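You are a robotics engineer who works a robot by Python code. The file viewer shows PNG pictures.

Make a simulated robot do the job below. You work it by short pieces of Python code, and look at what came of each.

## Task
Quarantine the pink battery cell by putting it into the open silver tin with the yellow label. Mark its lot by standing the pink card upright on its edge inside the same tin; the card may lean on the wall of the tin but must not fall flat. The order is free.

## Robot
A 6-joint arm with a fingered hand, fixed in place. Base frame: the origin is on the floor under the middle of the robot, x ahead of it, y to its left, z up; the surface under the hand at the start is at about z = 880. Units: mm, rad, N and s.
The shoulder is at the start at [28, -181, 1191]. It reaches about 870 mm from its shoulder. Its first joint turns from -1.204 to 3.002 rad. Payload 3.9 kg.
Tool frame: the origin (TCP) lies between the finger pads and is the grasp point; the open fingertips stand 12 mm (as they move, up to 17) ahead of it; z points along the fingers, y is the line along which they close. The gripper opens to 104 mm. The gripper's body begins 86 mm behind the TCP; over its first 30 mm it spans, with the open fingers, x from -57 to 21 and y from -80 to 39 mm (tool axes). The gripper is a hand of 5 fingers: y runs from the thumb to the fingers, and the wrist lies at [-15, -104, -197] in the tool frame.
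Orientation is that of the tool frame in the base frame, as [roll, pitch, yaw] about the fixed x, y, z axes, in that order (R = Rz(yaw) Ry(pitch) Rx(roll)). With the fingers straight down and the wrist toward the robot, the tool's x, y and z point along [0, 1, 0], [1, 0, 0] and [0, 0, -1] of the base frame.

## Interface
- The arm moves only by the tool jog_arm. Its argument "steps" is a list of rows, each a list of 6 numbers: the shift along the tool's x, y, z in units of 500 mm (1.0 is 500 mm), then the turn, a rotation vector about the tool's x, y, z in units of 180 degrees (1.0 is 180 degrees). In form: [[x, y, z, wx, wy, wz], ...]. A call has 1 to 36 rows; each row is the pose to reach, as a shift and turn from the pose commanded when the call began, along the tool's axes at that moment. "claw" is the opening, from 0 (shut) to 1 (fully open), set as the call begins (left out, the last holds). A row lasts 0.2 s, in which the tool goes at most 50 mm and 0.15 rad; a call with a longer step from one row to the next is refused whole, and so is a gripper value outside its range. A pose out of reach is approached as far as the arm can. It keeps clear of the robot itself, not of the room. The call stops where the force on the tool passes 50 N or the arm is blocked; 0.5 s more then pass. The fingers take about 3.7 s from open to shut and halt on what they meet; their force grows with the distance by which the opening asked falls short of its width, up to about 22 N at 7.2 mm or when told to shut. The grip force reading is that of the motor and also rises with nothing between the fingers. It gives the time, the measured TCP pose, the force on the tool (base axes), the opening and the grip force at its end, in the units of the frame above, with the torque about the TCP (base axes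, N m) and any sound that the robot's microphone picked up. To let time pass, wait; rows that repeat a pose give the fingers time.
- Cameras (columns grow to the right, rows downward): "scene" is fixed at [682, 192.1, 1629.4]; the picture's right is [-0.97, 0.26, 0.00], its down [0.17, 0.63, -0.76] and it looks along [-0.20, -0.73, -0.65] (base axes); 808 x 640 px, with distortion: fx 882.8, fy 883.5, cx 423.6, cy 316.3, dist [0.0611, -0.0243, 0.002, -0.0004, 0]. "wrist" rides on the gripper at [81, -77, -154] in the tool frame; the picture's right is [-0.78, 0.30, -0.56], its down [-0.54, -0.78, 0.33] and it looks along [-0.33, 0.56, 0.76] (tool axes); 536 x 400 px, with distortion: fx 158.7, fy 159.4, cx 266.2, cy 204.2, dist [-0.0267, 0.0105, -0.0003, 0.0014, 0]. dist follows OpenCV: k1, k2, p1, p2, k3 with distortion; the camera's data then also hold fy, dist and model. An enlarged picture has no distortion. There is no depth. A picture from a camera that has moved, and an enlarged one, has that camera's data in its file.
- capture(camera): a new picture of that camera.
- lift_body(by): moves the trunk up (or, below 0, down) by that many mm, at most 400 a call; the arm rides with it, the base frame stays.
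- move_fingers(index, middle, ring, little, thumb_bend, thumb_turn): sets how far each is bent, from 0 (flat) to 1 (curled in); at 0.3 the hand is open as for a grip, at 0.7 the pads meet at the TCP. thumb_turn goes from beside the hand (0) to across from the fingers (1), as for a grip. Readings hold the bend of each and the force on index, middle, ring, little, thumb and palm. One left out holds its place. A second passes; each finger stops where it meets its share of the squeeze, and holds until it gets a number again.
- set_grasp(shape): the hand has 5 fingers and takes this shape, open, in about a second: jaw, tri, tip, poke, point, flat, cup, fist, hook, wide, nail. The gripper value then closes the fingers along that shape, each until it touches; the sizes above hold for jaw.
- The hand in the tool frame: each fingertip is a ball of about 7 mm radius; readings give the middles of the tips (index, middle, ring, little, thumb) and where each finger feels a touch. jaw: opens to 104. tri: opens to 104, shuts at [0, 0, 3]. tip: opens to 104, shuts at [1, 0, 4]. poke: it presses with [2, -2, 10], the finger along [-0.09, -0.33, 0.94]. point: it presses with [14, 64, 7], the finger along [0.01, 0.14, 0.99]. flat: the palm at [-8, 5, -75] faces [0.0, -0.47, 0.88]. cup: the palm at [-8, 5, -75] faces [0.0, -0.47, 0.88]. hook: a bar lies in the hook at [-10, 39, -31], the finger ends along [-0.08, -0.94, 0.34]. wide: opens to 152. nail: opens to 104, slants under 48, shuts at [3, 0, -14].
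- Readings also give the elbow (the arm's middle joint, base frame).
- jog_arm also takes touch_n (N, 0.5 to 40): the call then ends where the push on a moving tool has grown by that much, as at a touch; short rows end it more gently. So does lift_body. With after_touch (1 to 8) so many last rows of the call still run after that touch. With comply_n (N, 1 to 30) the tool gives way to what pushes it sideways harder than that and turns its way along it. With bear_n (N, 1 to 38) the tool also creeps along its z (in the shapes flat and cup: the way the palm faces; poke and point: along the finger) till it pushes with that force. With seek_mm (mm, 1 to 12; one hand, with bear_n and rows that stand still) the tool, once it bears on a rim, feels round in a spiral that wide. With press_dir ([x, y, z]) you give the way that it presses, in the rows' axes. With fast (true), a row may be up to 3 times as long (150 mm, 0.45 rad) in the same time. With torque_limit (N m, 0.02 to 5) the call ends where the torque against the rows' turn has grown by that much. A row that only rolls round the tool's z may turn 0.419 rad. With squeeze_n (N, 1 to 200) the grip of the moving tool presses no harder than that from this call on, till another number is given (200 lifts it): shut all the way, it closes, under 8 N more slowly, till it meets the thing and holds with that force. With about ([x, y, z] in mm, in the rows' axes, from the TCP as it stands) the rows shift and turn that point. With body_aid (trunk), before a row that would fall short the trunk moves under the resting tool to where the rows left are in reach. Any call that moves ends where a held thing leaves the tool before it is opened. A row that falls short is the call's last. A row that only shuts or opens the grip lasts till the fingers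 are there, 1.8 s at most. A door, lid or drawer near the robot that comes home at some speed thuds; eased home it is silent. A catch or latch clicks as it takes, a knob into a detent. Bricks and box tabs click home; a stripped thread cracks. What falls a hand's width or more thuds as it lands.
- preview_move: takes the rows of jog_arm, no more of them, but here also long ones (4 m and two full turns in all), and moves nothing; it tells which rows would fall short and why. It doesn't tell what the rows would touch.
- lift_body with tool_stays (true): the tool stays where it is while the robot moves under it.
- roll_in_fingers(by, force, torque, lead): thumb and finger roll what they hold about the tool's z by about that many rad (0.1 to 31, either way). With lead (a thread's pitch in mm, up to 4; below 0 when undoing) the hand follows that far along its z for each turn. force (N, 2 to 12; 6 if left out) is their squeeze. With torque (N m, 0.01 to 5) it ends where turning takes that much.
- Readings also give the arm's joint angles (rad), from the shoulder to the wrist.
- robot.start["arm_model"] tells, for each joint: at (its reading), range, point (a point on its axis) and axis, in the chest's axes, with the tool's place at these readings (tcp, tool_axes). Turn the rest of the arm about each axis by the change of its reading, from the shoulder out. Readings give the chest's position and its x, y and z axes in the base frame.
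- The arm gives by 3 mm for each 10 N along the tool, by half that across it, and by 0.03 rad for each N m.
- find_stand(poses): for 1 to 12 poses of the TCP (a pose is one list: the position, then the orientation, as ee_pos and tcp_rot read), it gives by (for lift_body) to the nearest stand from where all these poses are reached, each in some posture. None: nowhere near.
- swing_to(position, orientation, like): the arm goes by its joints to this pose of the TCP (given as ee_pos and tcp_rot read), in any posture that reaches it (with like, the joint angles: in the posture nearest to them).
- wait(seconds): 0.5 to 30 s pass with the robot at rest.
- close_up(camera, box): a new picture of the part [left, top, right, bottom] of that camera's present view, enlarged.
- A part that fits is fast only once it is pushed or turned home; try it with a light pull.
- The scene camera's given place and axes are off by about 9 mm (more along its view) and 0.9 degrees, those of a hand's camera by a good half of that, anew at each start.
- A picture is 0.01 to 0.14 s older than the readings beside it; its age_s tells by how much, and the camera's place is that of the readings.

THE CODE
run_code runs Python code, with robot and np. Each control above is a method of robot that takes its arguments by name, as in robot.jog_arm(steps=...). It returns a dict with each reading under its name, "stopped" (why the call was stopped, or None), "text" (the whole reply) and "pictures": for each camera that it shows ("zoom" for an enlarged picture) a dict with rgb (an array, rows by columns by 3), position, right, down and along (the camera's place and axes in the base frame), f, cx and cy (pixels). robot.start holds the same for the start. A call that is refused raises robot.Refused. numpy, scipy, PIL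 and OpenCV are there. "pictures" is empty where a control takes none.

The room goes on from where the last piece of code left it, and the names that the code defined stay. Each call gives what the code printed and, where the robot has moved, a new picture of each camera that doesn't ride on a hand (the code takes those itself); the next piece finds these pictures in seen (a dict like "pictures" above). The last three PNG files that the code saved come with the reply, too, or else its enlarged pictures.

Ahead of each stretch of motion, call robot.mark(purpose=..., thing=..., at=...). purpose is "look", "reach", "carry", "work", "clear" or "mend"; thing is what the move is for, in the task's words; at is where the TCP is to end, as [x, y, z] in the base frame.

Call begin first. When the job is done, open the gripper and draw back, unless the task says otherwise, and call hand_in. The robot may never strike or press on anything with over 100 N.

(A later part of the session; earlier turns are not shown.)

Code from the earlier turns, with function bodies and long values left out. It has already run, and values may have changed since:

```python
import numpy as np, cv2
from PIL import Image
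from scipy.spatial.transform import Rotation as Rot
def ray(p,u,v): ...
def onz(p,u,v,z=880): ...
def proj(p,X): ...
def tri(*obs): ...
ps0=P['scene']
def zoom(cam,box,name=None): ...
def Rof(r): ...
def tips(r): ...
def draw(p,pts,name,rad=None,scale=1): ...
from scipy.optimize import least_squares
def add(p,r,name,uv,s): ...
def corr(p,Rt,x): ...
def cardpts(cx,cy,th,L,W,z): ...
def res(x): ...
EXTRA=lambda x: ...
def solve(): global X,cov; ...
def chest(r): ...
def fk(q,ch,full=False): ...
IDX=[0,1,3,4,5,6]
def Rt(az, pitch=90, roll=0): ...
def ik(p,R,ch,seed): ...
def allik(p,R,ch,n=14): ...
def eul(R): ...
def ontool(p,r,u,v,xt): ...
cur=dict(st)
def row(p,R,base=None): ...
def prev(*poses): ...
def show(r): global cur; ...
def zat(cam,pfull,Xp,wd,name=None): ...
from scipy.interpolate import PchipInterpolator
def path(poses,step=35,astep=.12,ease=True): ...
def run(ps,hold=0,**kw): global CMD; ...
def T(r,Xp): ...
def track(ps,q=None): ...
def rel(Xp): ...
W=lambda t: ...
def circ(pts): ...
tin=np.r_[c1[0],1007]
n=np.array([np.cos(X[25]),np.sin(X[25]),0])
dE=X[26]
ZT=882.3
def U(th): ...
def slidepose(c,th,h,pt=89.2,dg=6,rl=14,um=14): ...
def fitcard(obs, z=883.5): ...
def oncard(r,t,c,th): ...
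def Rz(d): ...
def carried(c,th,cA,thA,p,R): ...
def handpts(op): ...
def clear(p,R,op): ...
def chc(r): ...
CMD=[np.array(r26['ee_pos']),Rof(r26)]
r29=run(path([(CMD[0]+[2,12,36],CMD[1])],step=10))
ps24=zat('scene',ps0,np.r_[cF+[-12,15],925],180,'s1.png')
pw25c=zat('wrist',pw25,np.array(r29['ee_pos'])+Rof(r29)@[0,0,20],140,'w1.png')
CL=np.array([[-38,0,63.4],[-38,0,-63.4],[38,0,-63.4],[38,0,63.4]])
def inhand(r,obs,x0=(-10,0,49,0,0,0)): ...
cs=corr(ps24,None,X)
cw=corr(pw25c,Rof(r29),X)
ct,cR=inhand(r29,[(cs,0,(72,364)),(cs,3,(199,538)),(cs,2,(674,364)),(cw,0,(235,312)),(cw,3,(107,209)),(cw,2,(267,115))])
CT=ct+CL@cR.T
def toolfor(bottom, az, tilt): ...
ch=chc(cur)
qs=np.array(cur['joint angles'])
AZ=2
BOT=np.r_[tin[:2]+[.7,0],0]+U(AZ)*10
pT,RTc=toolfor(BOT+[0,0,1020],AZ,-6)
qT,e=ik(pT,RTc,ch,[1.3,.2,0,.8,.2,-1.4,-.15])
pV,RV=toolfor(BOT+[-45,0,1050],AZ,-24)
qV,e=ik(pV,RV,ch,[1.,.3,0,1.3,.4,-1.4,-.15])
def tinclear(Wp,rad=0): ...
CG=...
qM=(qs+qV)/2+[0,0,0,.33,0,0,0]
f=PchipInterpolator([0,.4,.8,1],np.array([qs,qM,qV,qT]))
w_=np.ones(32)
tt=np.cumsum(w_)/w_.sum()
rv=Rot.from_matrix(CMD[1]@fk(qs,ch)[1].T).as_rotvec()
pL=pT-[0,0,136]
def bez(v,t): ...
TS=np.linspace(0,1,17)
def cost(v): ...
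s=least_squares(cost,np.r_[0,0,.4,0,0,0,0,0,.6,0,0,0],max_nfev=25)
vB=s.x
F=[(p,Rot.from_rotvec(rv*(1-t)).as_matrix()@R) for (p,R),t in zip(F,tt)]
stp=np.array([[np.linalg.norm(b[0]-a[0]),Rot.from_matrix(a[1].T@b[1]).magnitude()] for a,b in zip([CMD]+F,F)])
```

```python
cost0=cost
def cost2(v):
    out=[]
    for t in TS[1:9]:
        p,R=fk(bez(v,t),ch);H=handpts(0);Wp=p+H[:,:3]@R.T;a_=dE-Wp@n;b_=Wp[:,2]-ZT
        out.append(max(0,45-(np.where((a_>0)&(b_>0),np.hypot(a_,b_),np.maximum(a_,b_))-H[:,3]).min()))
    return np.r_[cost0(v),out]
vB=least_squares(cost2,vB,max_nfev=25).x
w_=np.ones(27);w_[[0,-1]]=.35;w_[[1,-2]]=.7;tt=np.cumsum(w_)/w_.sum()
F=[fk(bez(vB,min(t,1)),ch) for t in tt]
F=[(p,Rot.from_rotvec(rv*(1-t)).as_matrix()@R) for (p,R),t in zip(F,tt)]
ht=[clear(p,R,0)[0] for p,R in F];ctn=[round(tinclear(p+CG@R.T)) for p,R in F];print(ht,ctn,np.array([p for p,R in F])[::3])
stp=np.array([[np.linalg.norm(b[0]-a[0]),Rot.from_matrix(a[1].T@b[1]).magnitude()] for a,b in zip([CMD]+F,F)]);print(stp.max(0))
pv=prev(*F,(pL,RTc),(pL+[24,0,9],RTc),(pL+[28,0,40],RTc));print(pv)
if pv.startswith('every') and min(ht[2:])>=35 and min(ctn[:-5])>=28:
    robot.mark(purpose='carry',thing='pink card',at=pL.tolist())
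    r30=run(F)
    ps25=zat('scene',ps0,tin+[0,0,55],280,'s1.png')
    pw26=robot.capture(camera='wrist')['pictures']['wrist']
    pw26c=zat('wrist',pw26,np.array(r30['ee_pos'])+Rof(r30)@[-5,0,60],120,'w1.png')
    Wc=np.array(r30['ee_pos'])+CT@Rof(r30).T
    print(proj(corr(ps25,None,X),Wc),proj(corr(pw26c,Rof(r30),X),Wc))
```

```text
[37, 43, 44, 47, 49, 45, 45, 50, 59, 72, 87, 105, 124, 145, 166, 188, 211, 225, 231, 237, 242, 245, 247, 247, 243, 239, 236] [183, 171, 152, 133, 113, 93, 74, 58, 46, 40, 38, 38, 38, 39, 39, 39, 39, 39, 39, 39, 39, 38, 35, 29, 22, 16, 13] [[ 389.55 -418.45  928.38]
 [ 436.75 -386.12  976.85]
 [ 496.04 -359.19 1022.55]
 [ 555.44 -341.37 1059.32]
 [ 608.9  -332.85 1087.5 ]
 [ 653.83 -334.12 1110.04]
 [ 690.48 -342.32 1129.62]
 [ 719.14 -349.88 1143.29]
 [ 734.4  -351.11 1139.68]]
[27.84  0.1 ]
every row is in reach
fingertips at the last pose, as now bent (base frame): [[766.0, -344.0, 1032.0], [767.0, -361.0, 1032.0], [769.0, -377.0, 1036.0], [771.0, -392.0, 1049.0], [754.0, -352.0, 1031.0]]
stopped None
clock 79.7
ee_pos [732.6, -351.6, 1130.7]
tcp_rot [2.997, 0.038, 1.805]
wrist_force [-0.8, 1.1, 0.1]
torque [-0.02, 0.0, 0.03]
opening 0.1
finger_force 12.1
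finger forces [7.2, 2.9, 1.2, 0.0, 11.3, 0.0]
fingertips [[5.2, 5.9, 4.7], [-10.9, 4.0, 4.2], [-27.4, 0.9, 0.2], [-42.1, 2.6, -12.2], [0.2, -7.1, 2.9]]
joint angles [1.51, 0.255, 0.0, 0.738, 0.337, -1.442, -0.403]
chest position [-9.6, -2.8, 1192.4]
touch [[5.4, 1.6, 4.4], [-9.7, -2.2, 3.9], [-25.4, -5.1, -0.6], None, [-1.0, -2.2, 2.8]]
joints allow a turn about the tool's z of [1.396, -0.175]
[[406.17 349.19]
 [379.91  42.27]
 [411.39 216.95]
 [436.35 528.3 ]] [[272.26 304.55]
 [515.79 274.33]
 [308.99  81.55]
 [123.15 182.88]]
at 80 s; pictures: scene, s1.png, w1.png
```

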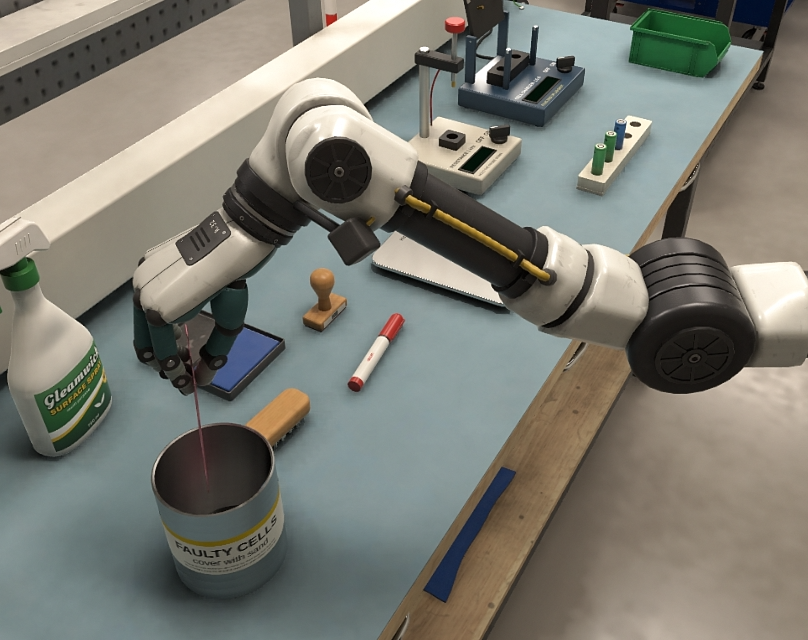

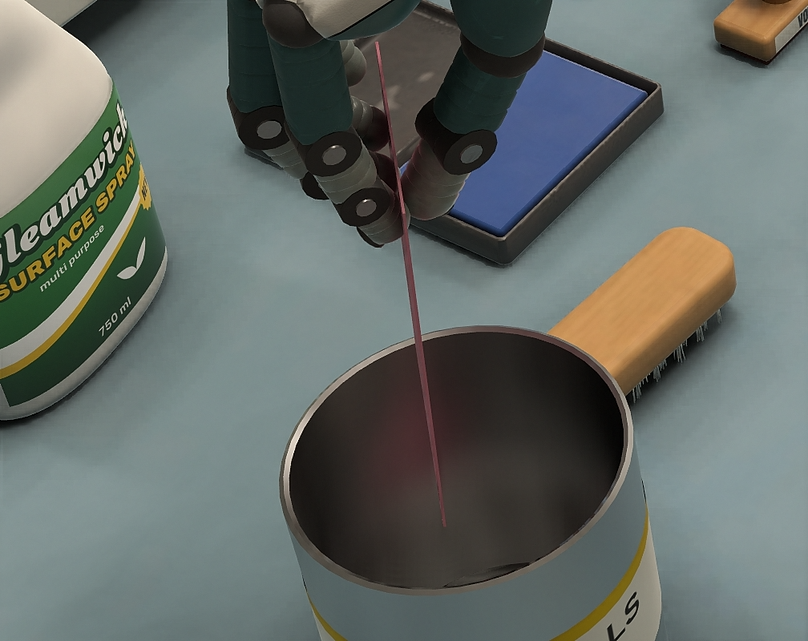

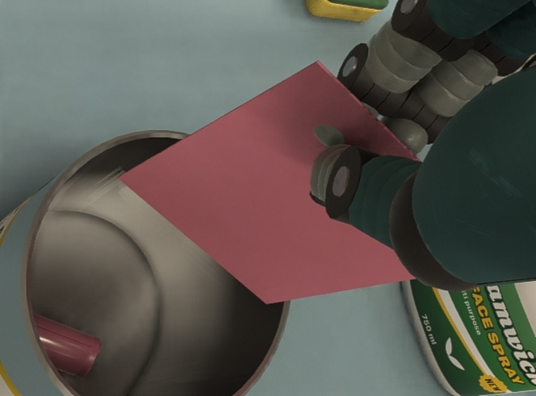

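```python
cs=corr(ps25,None,X);cw=corr(pw26c,Rof(r30),X)
ct,cR=inhand(r30,[(cs,3,(444.5,526)),(cs,2,(403,213)),(cw,0,(266,304)),(cw,3,(120,179)),(cw,2,(318,61))])
CT=ct+CL@cR.T;Wc=np.array(r30['ee_pos'])+CT@Rof(r30).T;print(CT,Wc-tin)
print('tin',circ([onz(cw,*q,1007) for q in [(22,275),(155,130),(290,303),(55,383)]]),circ([onz(cs,*q,1007) for q in [(279,480),(490,325),(634,430),(440,594)]]))
print('cell',np.array([onz(cw,*q,894.5)-tin for q in [(35,313),(99,338),(55,366),(86,377)]]))
```

```text
fit [-7.9  -3.84 43.78] [ 3.9   1.56 12.84] 1.8519623626453263
[[-42.75 -16.39 107.75]
 [-47.12  -8.23 -18.71]
 [ 26.95   8.71 -20.18]
 [ 31.32   0.55 106.28]] [[  6.93 -33.95  16.42]
 [ -3.05 -35.89 142.81]
 [ -4.16  40.1  143.89]
 [  5.81  42.03  17.49]]
tin (array([ 738.08, -362.25]), np.float64(54.79760614957974)) (array([ 735.85, -363.79]), np.float64(54.64278114532815))
cell [[  -7.75   13.84 -112.5 ]
 [   1.28  -18.76 -112.5 ]
 [ -19.76   -9.36 -112.5 ]
 [ -15.38  -24.75 -112.5 ]]
at 80 s; pictures: none, as the robot has not moved
```

```python
p_=np.array(r30['ee_pos']);R_=Rof(r30);CMD=[p_.copy(),R_]
robot.mark(purpose='carry',thing='pink card',at=(p_+[6,-2,-137]).tolist())
r31=run(path([(p_+[6,-2,-25],R_),(p_+[6,-2,-108],R_)],step=13))
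if not r31['stopped']:
    zs=list(np.arange(112,130,4.))+list(np.arange(130,143,1.5))
    r32=run([(p_+[6,-2,-z],R_) for z in zs],touch_n=1.5)
ps26=zat('scene',ps0,tin+[0,0,10],200,'s1.png')
pw27=robot.capture(camera='wrist')['pictures']['wrist']
pw27c=zat('wrist',pw27,tin,140,'w1.png')
```

```text
stopped None
clock 82.1
ee_pos [740.3, -353.7, 1023.4]
tcp_rot [3.0, 0.04, 1.804]
wrist_force [0.1, -0.4, -0.1]
torque [-0.01, -0.03, 0.0]
opening 0.1
finger_force 12.4
finger forces [7.2, 3.2, 1.1, 0.0, 11.4, 0.1]
fingertips [[5.2, 5.9, 4.7], [-10.9, 4.0, 4.2], [-27.4, 0.9, 0.2], [-42.1, 2.6, -12.2], [0.2, -7.1, 2.9]]
joint angles [1.288, 0.265, 0.0, 0.819, 0.387, -1.307, -0.421]
chest position [-9.5, -2.9, 1192.4]
touch [[5.5, 1.7, 4.2], [-9.5, -2.0, 4.0], [-26.7, -3.6, -1.3], None, [-0.9, -2.3, 3.1]]
joints allow a turn about the tool's z of [1.396, -0.175]
stopped stopped in row 11: the force on the tool changed by as much as was asked; the commanded pose now lies on the row's line, as far along as the tool got
clock 84.8
ee_pos [738.7, -352.7, 997.5]
tcp_rot [3.0, 0.04, 1.804]
wrist_force [-0.6, -0.4, 0.3]
torque [0.01, 0.02, -0.01]
opening 0.1
finger_force 11.6
finger forces [7.3, 2.5, 1.1, 0.1, 11.1, 0.0]
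fingertips [[5.2, 5.9, 4.7], [-11.9, 4.3, 5.0], [-28.3, 2.0, 1.1], [-42.1, 2.6, -12.2], [0.2, -7.1, 2.9]]
joint angles [1.239, 0.267, 0.0, 0.831, 0.4, -1.271, -0.428]
chest position [-9.7, -2.7, 1192.4]
touch [[6.1, 2.2, 4.2], [-10.8, -1.4, 4.4], [-26.5, -3.1, 0.0], None, [-0.9, -1.4, 3.4]]
joints allow a turn about the tool's z of [1.396, -0.175]
stopped in row 11 the force on the tool changed by as much as was asked; the commanded pose now lies on the row's line, as far along as the tool got
at 85 s; pictures: scene, s1.png, w1.png
```

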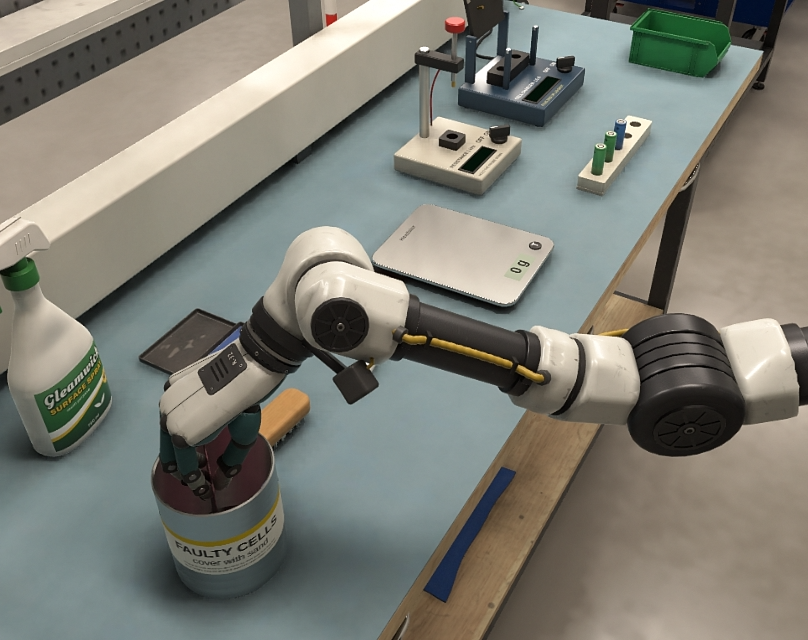

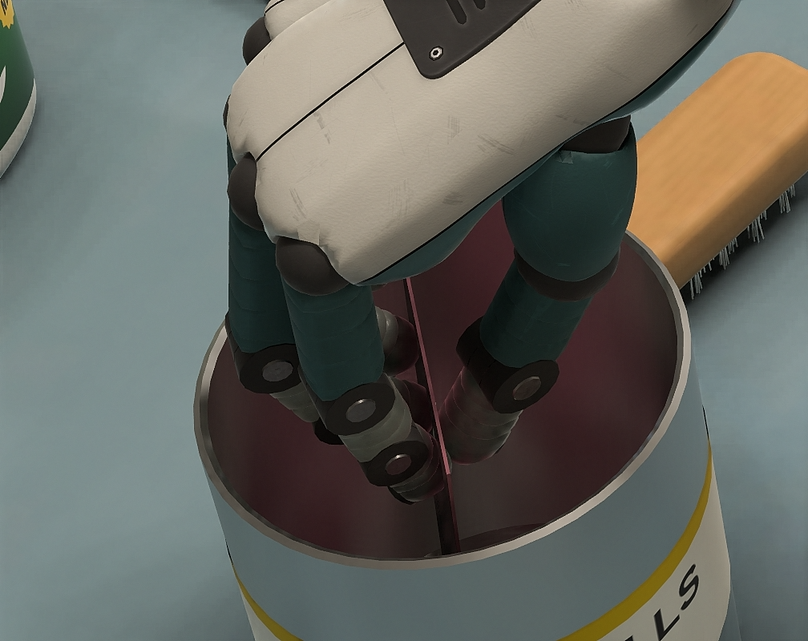

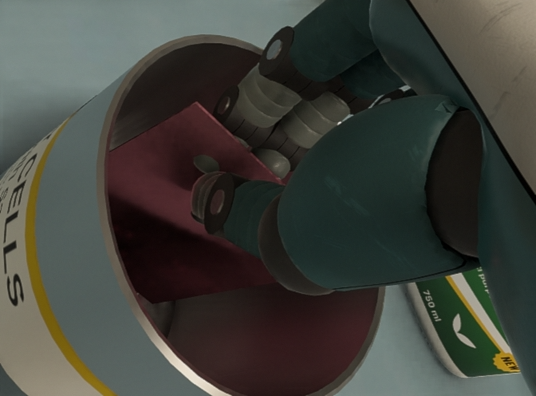

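```python
cw=corr(pw27c,Rof(r32),X);b0=onz(cw,150,303,886)-tin;print('lower corner',b0,proj(cw,np.array(r32['ee_pos'])+CT@Rof(r32).T))
p_=np.array(r32['ee_pos']);R_=Rof(r32);CMD=[p_.copy(),R_]
if 4<b0[0]<19:
    robot.mark(purpose='carry',thing='pink card',at=(p_+[21,0,9]).tolist())
    ps=[(p_,R_)]*2+path([(p_+[12,0,3],R_),(p_+[21,0,9],R_)],step=3.5)
    r33=run(ps,claw=8/104)
    ps27=zat('scene',ps0,tin+[0,0,10],200,'s1.png')
    pw28c=zat('wrist',pw27,tin+[-15,0,-5],140,'w1.png')
```

```text
lower corner [  14.9   -35.55 -121.  ] [[152.47 305.32]
 [368.39 269.  ]
 [192.42  94.47]
 [ 25.35 195.41]]
stopped None
clock 87.7
ee_pos [760.7, -353.6, 1006.2]
tcp_rot [3.0, 0.04, 1.804]
wrist_force [1.2, 0.4, -0.1]
torque [0.05, 0.0, 0.04]
opening 7.8
finger_force 0.1
finger forces [0.0, 0.1, 0.1, 0.1, 0.0, 0.0]
fingertips [[5.9, 10.9, 4.2], [-10.3, 11.0, 3.6], [-27.0, 11.1, -0.8], [-41.5, 14.1, -12.9], [-0.3, -12.4, 3.0]]
joint angles [1.426, 0.246, 0.0, 0.492, 0.377, -1.129, -0.503]
chest position [-9.5, -2.7, 1192.5]
joints allow a turn about the tool's z of [1.047, 0.0]
at 88 s; pictures: scene, s1.png, w1.png
```

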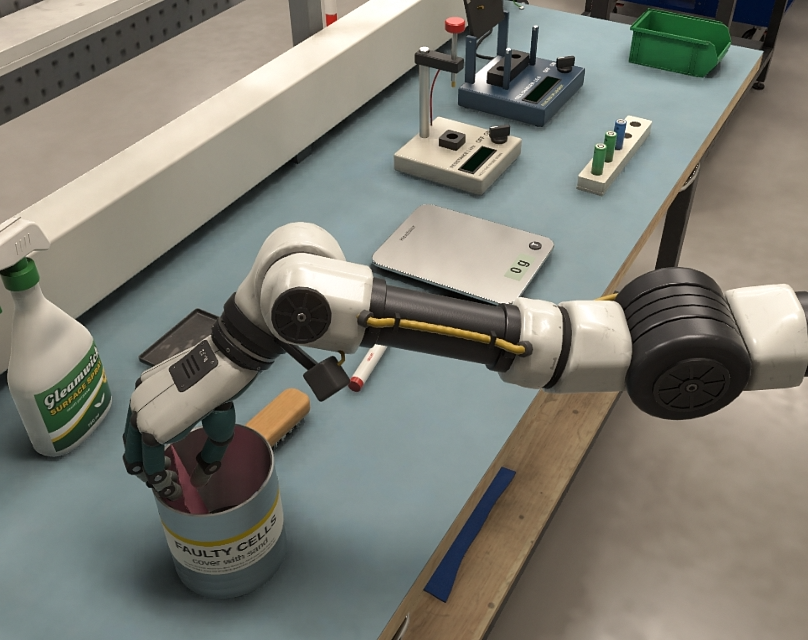

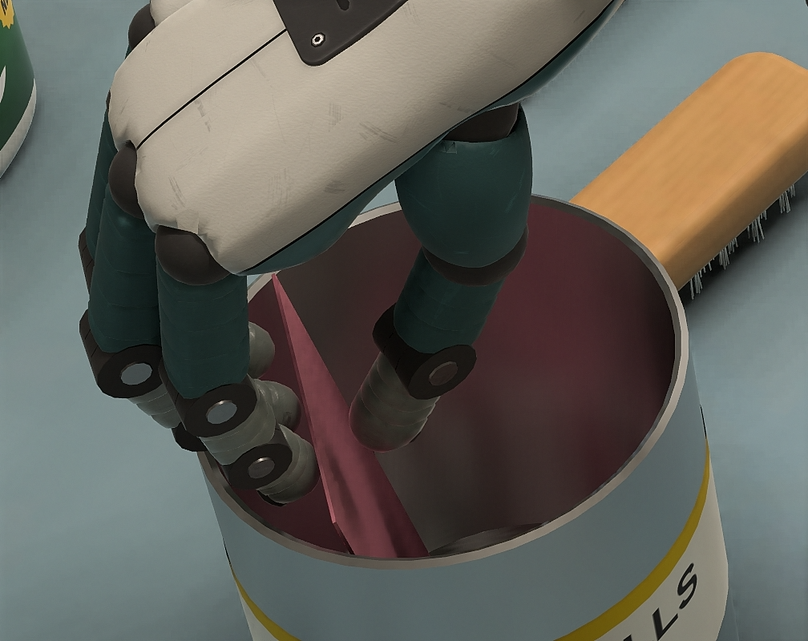

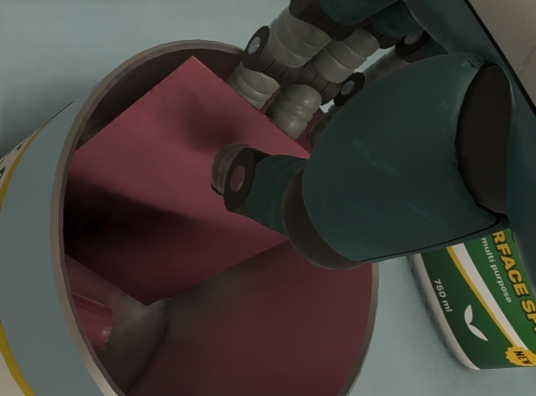

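```python
p_,R_=CMD
Rb=lambda d:Rot.from_euler('y',-d,degrees=True).as_matrix()@R_
pE=np.array([690,-385,1130.])
ps=path([(p_+[2,0,12],Rb(1.5)),(p_+[2,0,32],Rb(4))],step=5)
print(prev(*ps,(pE,Rt(0,80))))
robot.mark(purpose='clear',thing='pink card',at=pE.tolist())
r34=run(ps)
r35=run(path([(p_+[-8,-3,70],Rb(6)),(pE,Rt(0,80))],step=13),claw=1.0)
ps28=zoom('scene',[100,390,400,628],'s1.png')
pw29=robot.capture(camera='wrist')['pictures']['wrist']
pw29c=zat('wrist',pw29,tin+[0,0,-20],90);Image.fromarray(cv2.resize(pw29c['rgb'],None,fx=1.5,fy=1.5)).save('w1.png')
```

```text
every row is in reach
fingertips at the last pose, as now bent (base frame): [[702.0, -380.0, 1128.0], [702.0, -397.0, 1128.0], [701.0, -413.0, 1132.0], [702.0, -428.0, 1145.0], [679.0, -386.0, 1125.0]]
stopped None
clock 93.5
ee_pos [762.8, -352.6, 1038.8]
tcp_rot [2.931, 0.055, 1.8]
wrist_force [0.6, 0.0, -0.3]
torque [0.01, 0.01, 0.01]
opening 7.8
finger_force 0.1
finger forces [0.1, 0.0, 0.0, 0.0, 0.1, 0.0]
fingertips [[5.9, 10.9, 4.2], [-10.3, 11.0, 3.6], [-27.0, 11.1, -0.8], [-41.5, 14.1, -12.9], [-0.3, -12.4, 3.0]]
joint angles [1.367, 0.255, 0.0, 0.686, 0.394, -1.192, -0.464]
chest position [-9.6, -2.7, 1192.5]
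joints allow a turn about the tool's z of [1.222, -0.175]
stopped None
clock 96.2
ee_pos [690.4, -384.0, 1130.1]
tcp_rot [2.967, 0.0, 1.569]
wrist_force [-0.2, 0.5, -0.4]
torque [0.0, 0.0, 0.03]
opening 103.8
finger_force 0.0
finger forces [0.1, 0.1, 0.0, 0.0, 0.0, 0.0]
fingertips [[6.2, 58.4, 3.1], [-11.1, 59.5, 3.8], [-27.5, 59.7, 0.7], [-43.2, 57.3, -19.5], [-0.8, -59.1, 1.8]]
joint angles [1.293, 0.326, 0.0, 1.155, 0.298, -1.58, -0.133]
chest position [-9.8, -2.9, 1192.4]
joints allow a turn about the tool's z of [1.571, -0.698]
at 96 s; pictures: scene, s1.png, w1.png
```

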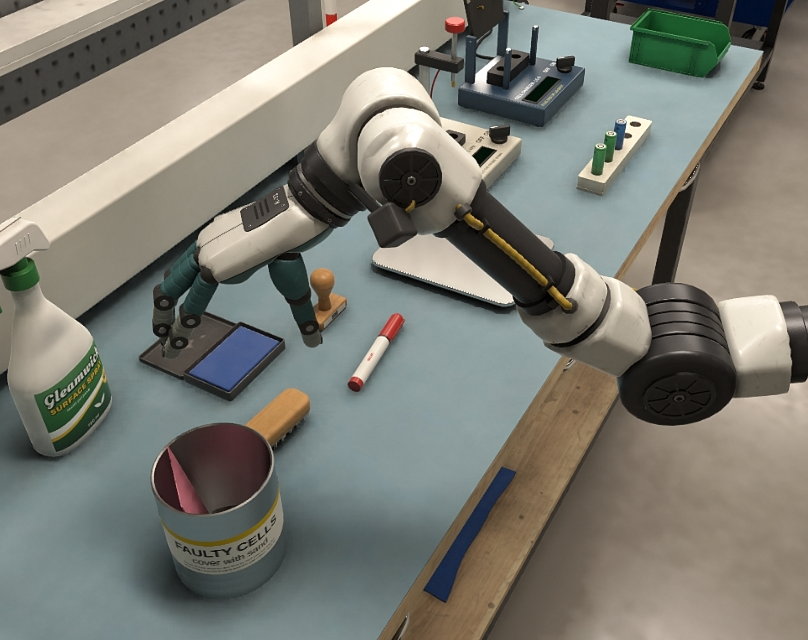

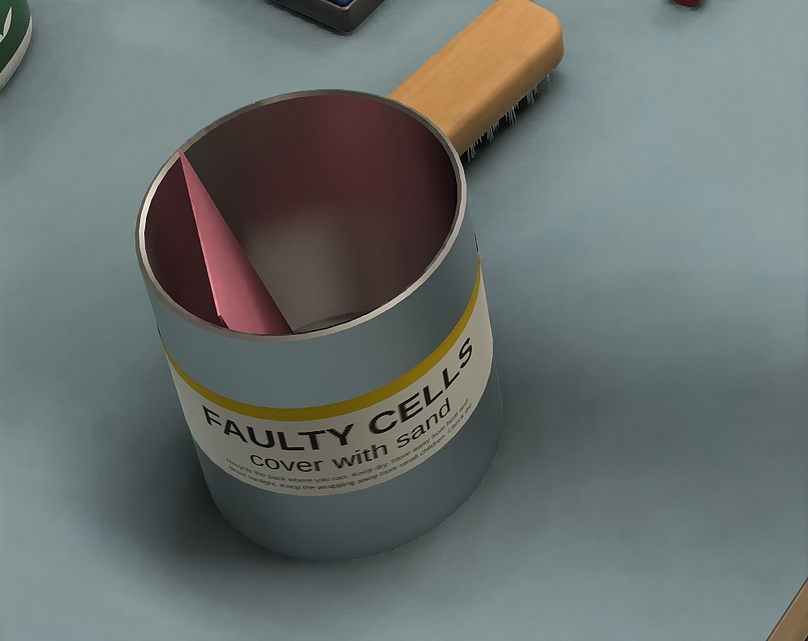

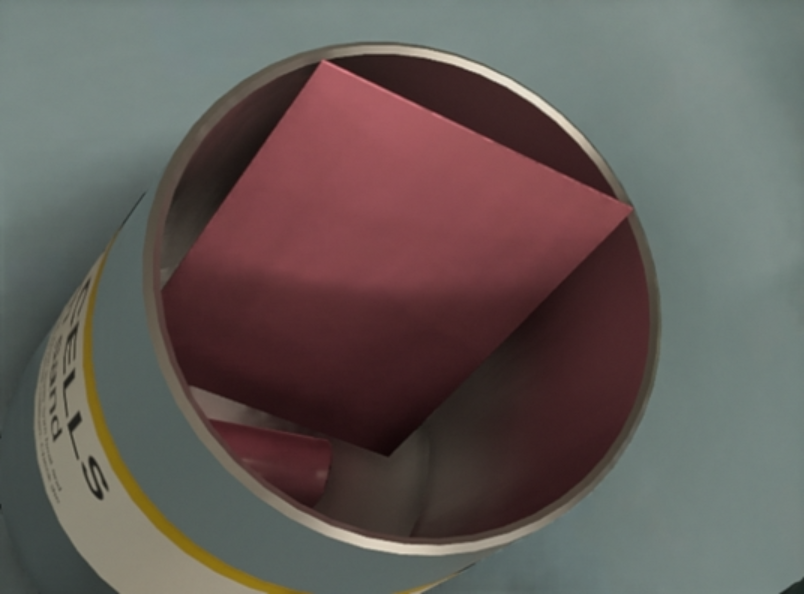

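```python
cs=corr(ps28,None,X);cw=corr(pw29c,Rof(r35),X)
t1,e1=tri((cs,180,150),(cw,633/1.5,208/1.5));t2,e2=tri((cs,218,316),(cw,322/1.5,60/1.5));b0=onz(cw,389/1.5,457/1.5,886)
print(t1-tin,t2-tin,b0-tin,e1,e2,'length',np.linalg.norm(t1-b0),'lean',np.degrees(np.arccos((t1-b0)[2]/np.linalg.norm(t1-b0))))
robot.wait(seconds=2)
pw30c=zat('wrist',pw29,tin+[0,0,-20],90);Image.fromarray(cv2.resize(pw30c['rgb'],None,fx=1.5,fy=1.5)).save('w1.png')
pf=robot.capture(camera='scene')['pictures']['scene']
Image.fromarray(np.clip(np.abs(pf['rgb'].astype(int)-ps0['rgb'])*3,0,255).astype('uint8')).save('d.png')
```

```text
[ 38.67 -34.87   4.16] [30.66 40.47  4.13] [  14.87  -38.05 -121.  ] [np.float64(0.7258726315990582), np.float64(0.7258726315991244)] [np.float64(0.3276145340795229), np.float64(0.327614534079433)] length 127.44592730467122 lean 10.85910019894156
at 98 s; pictures: scene, w1.png, d.png
```

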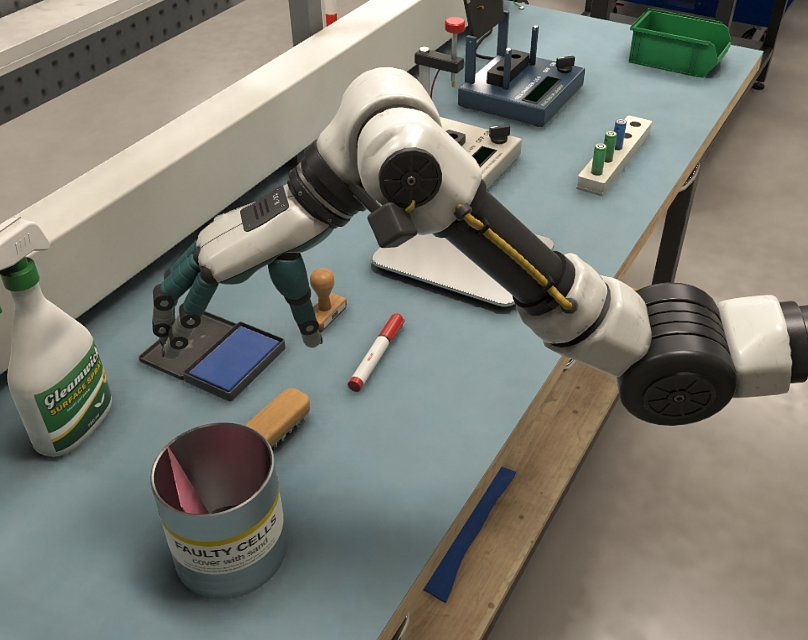

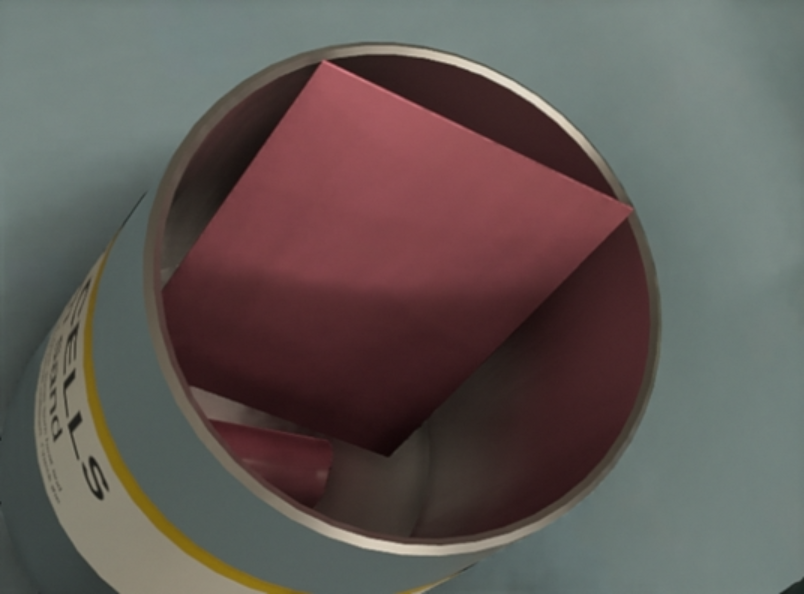

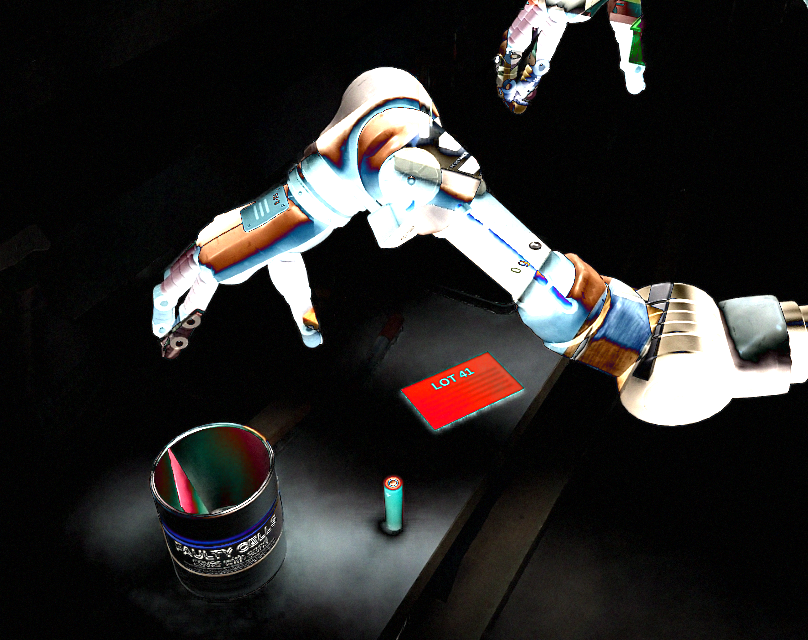

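Request:
hand_in()

```text
Handed in.
```

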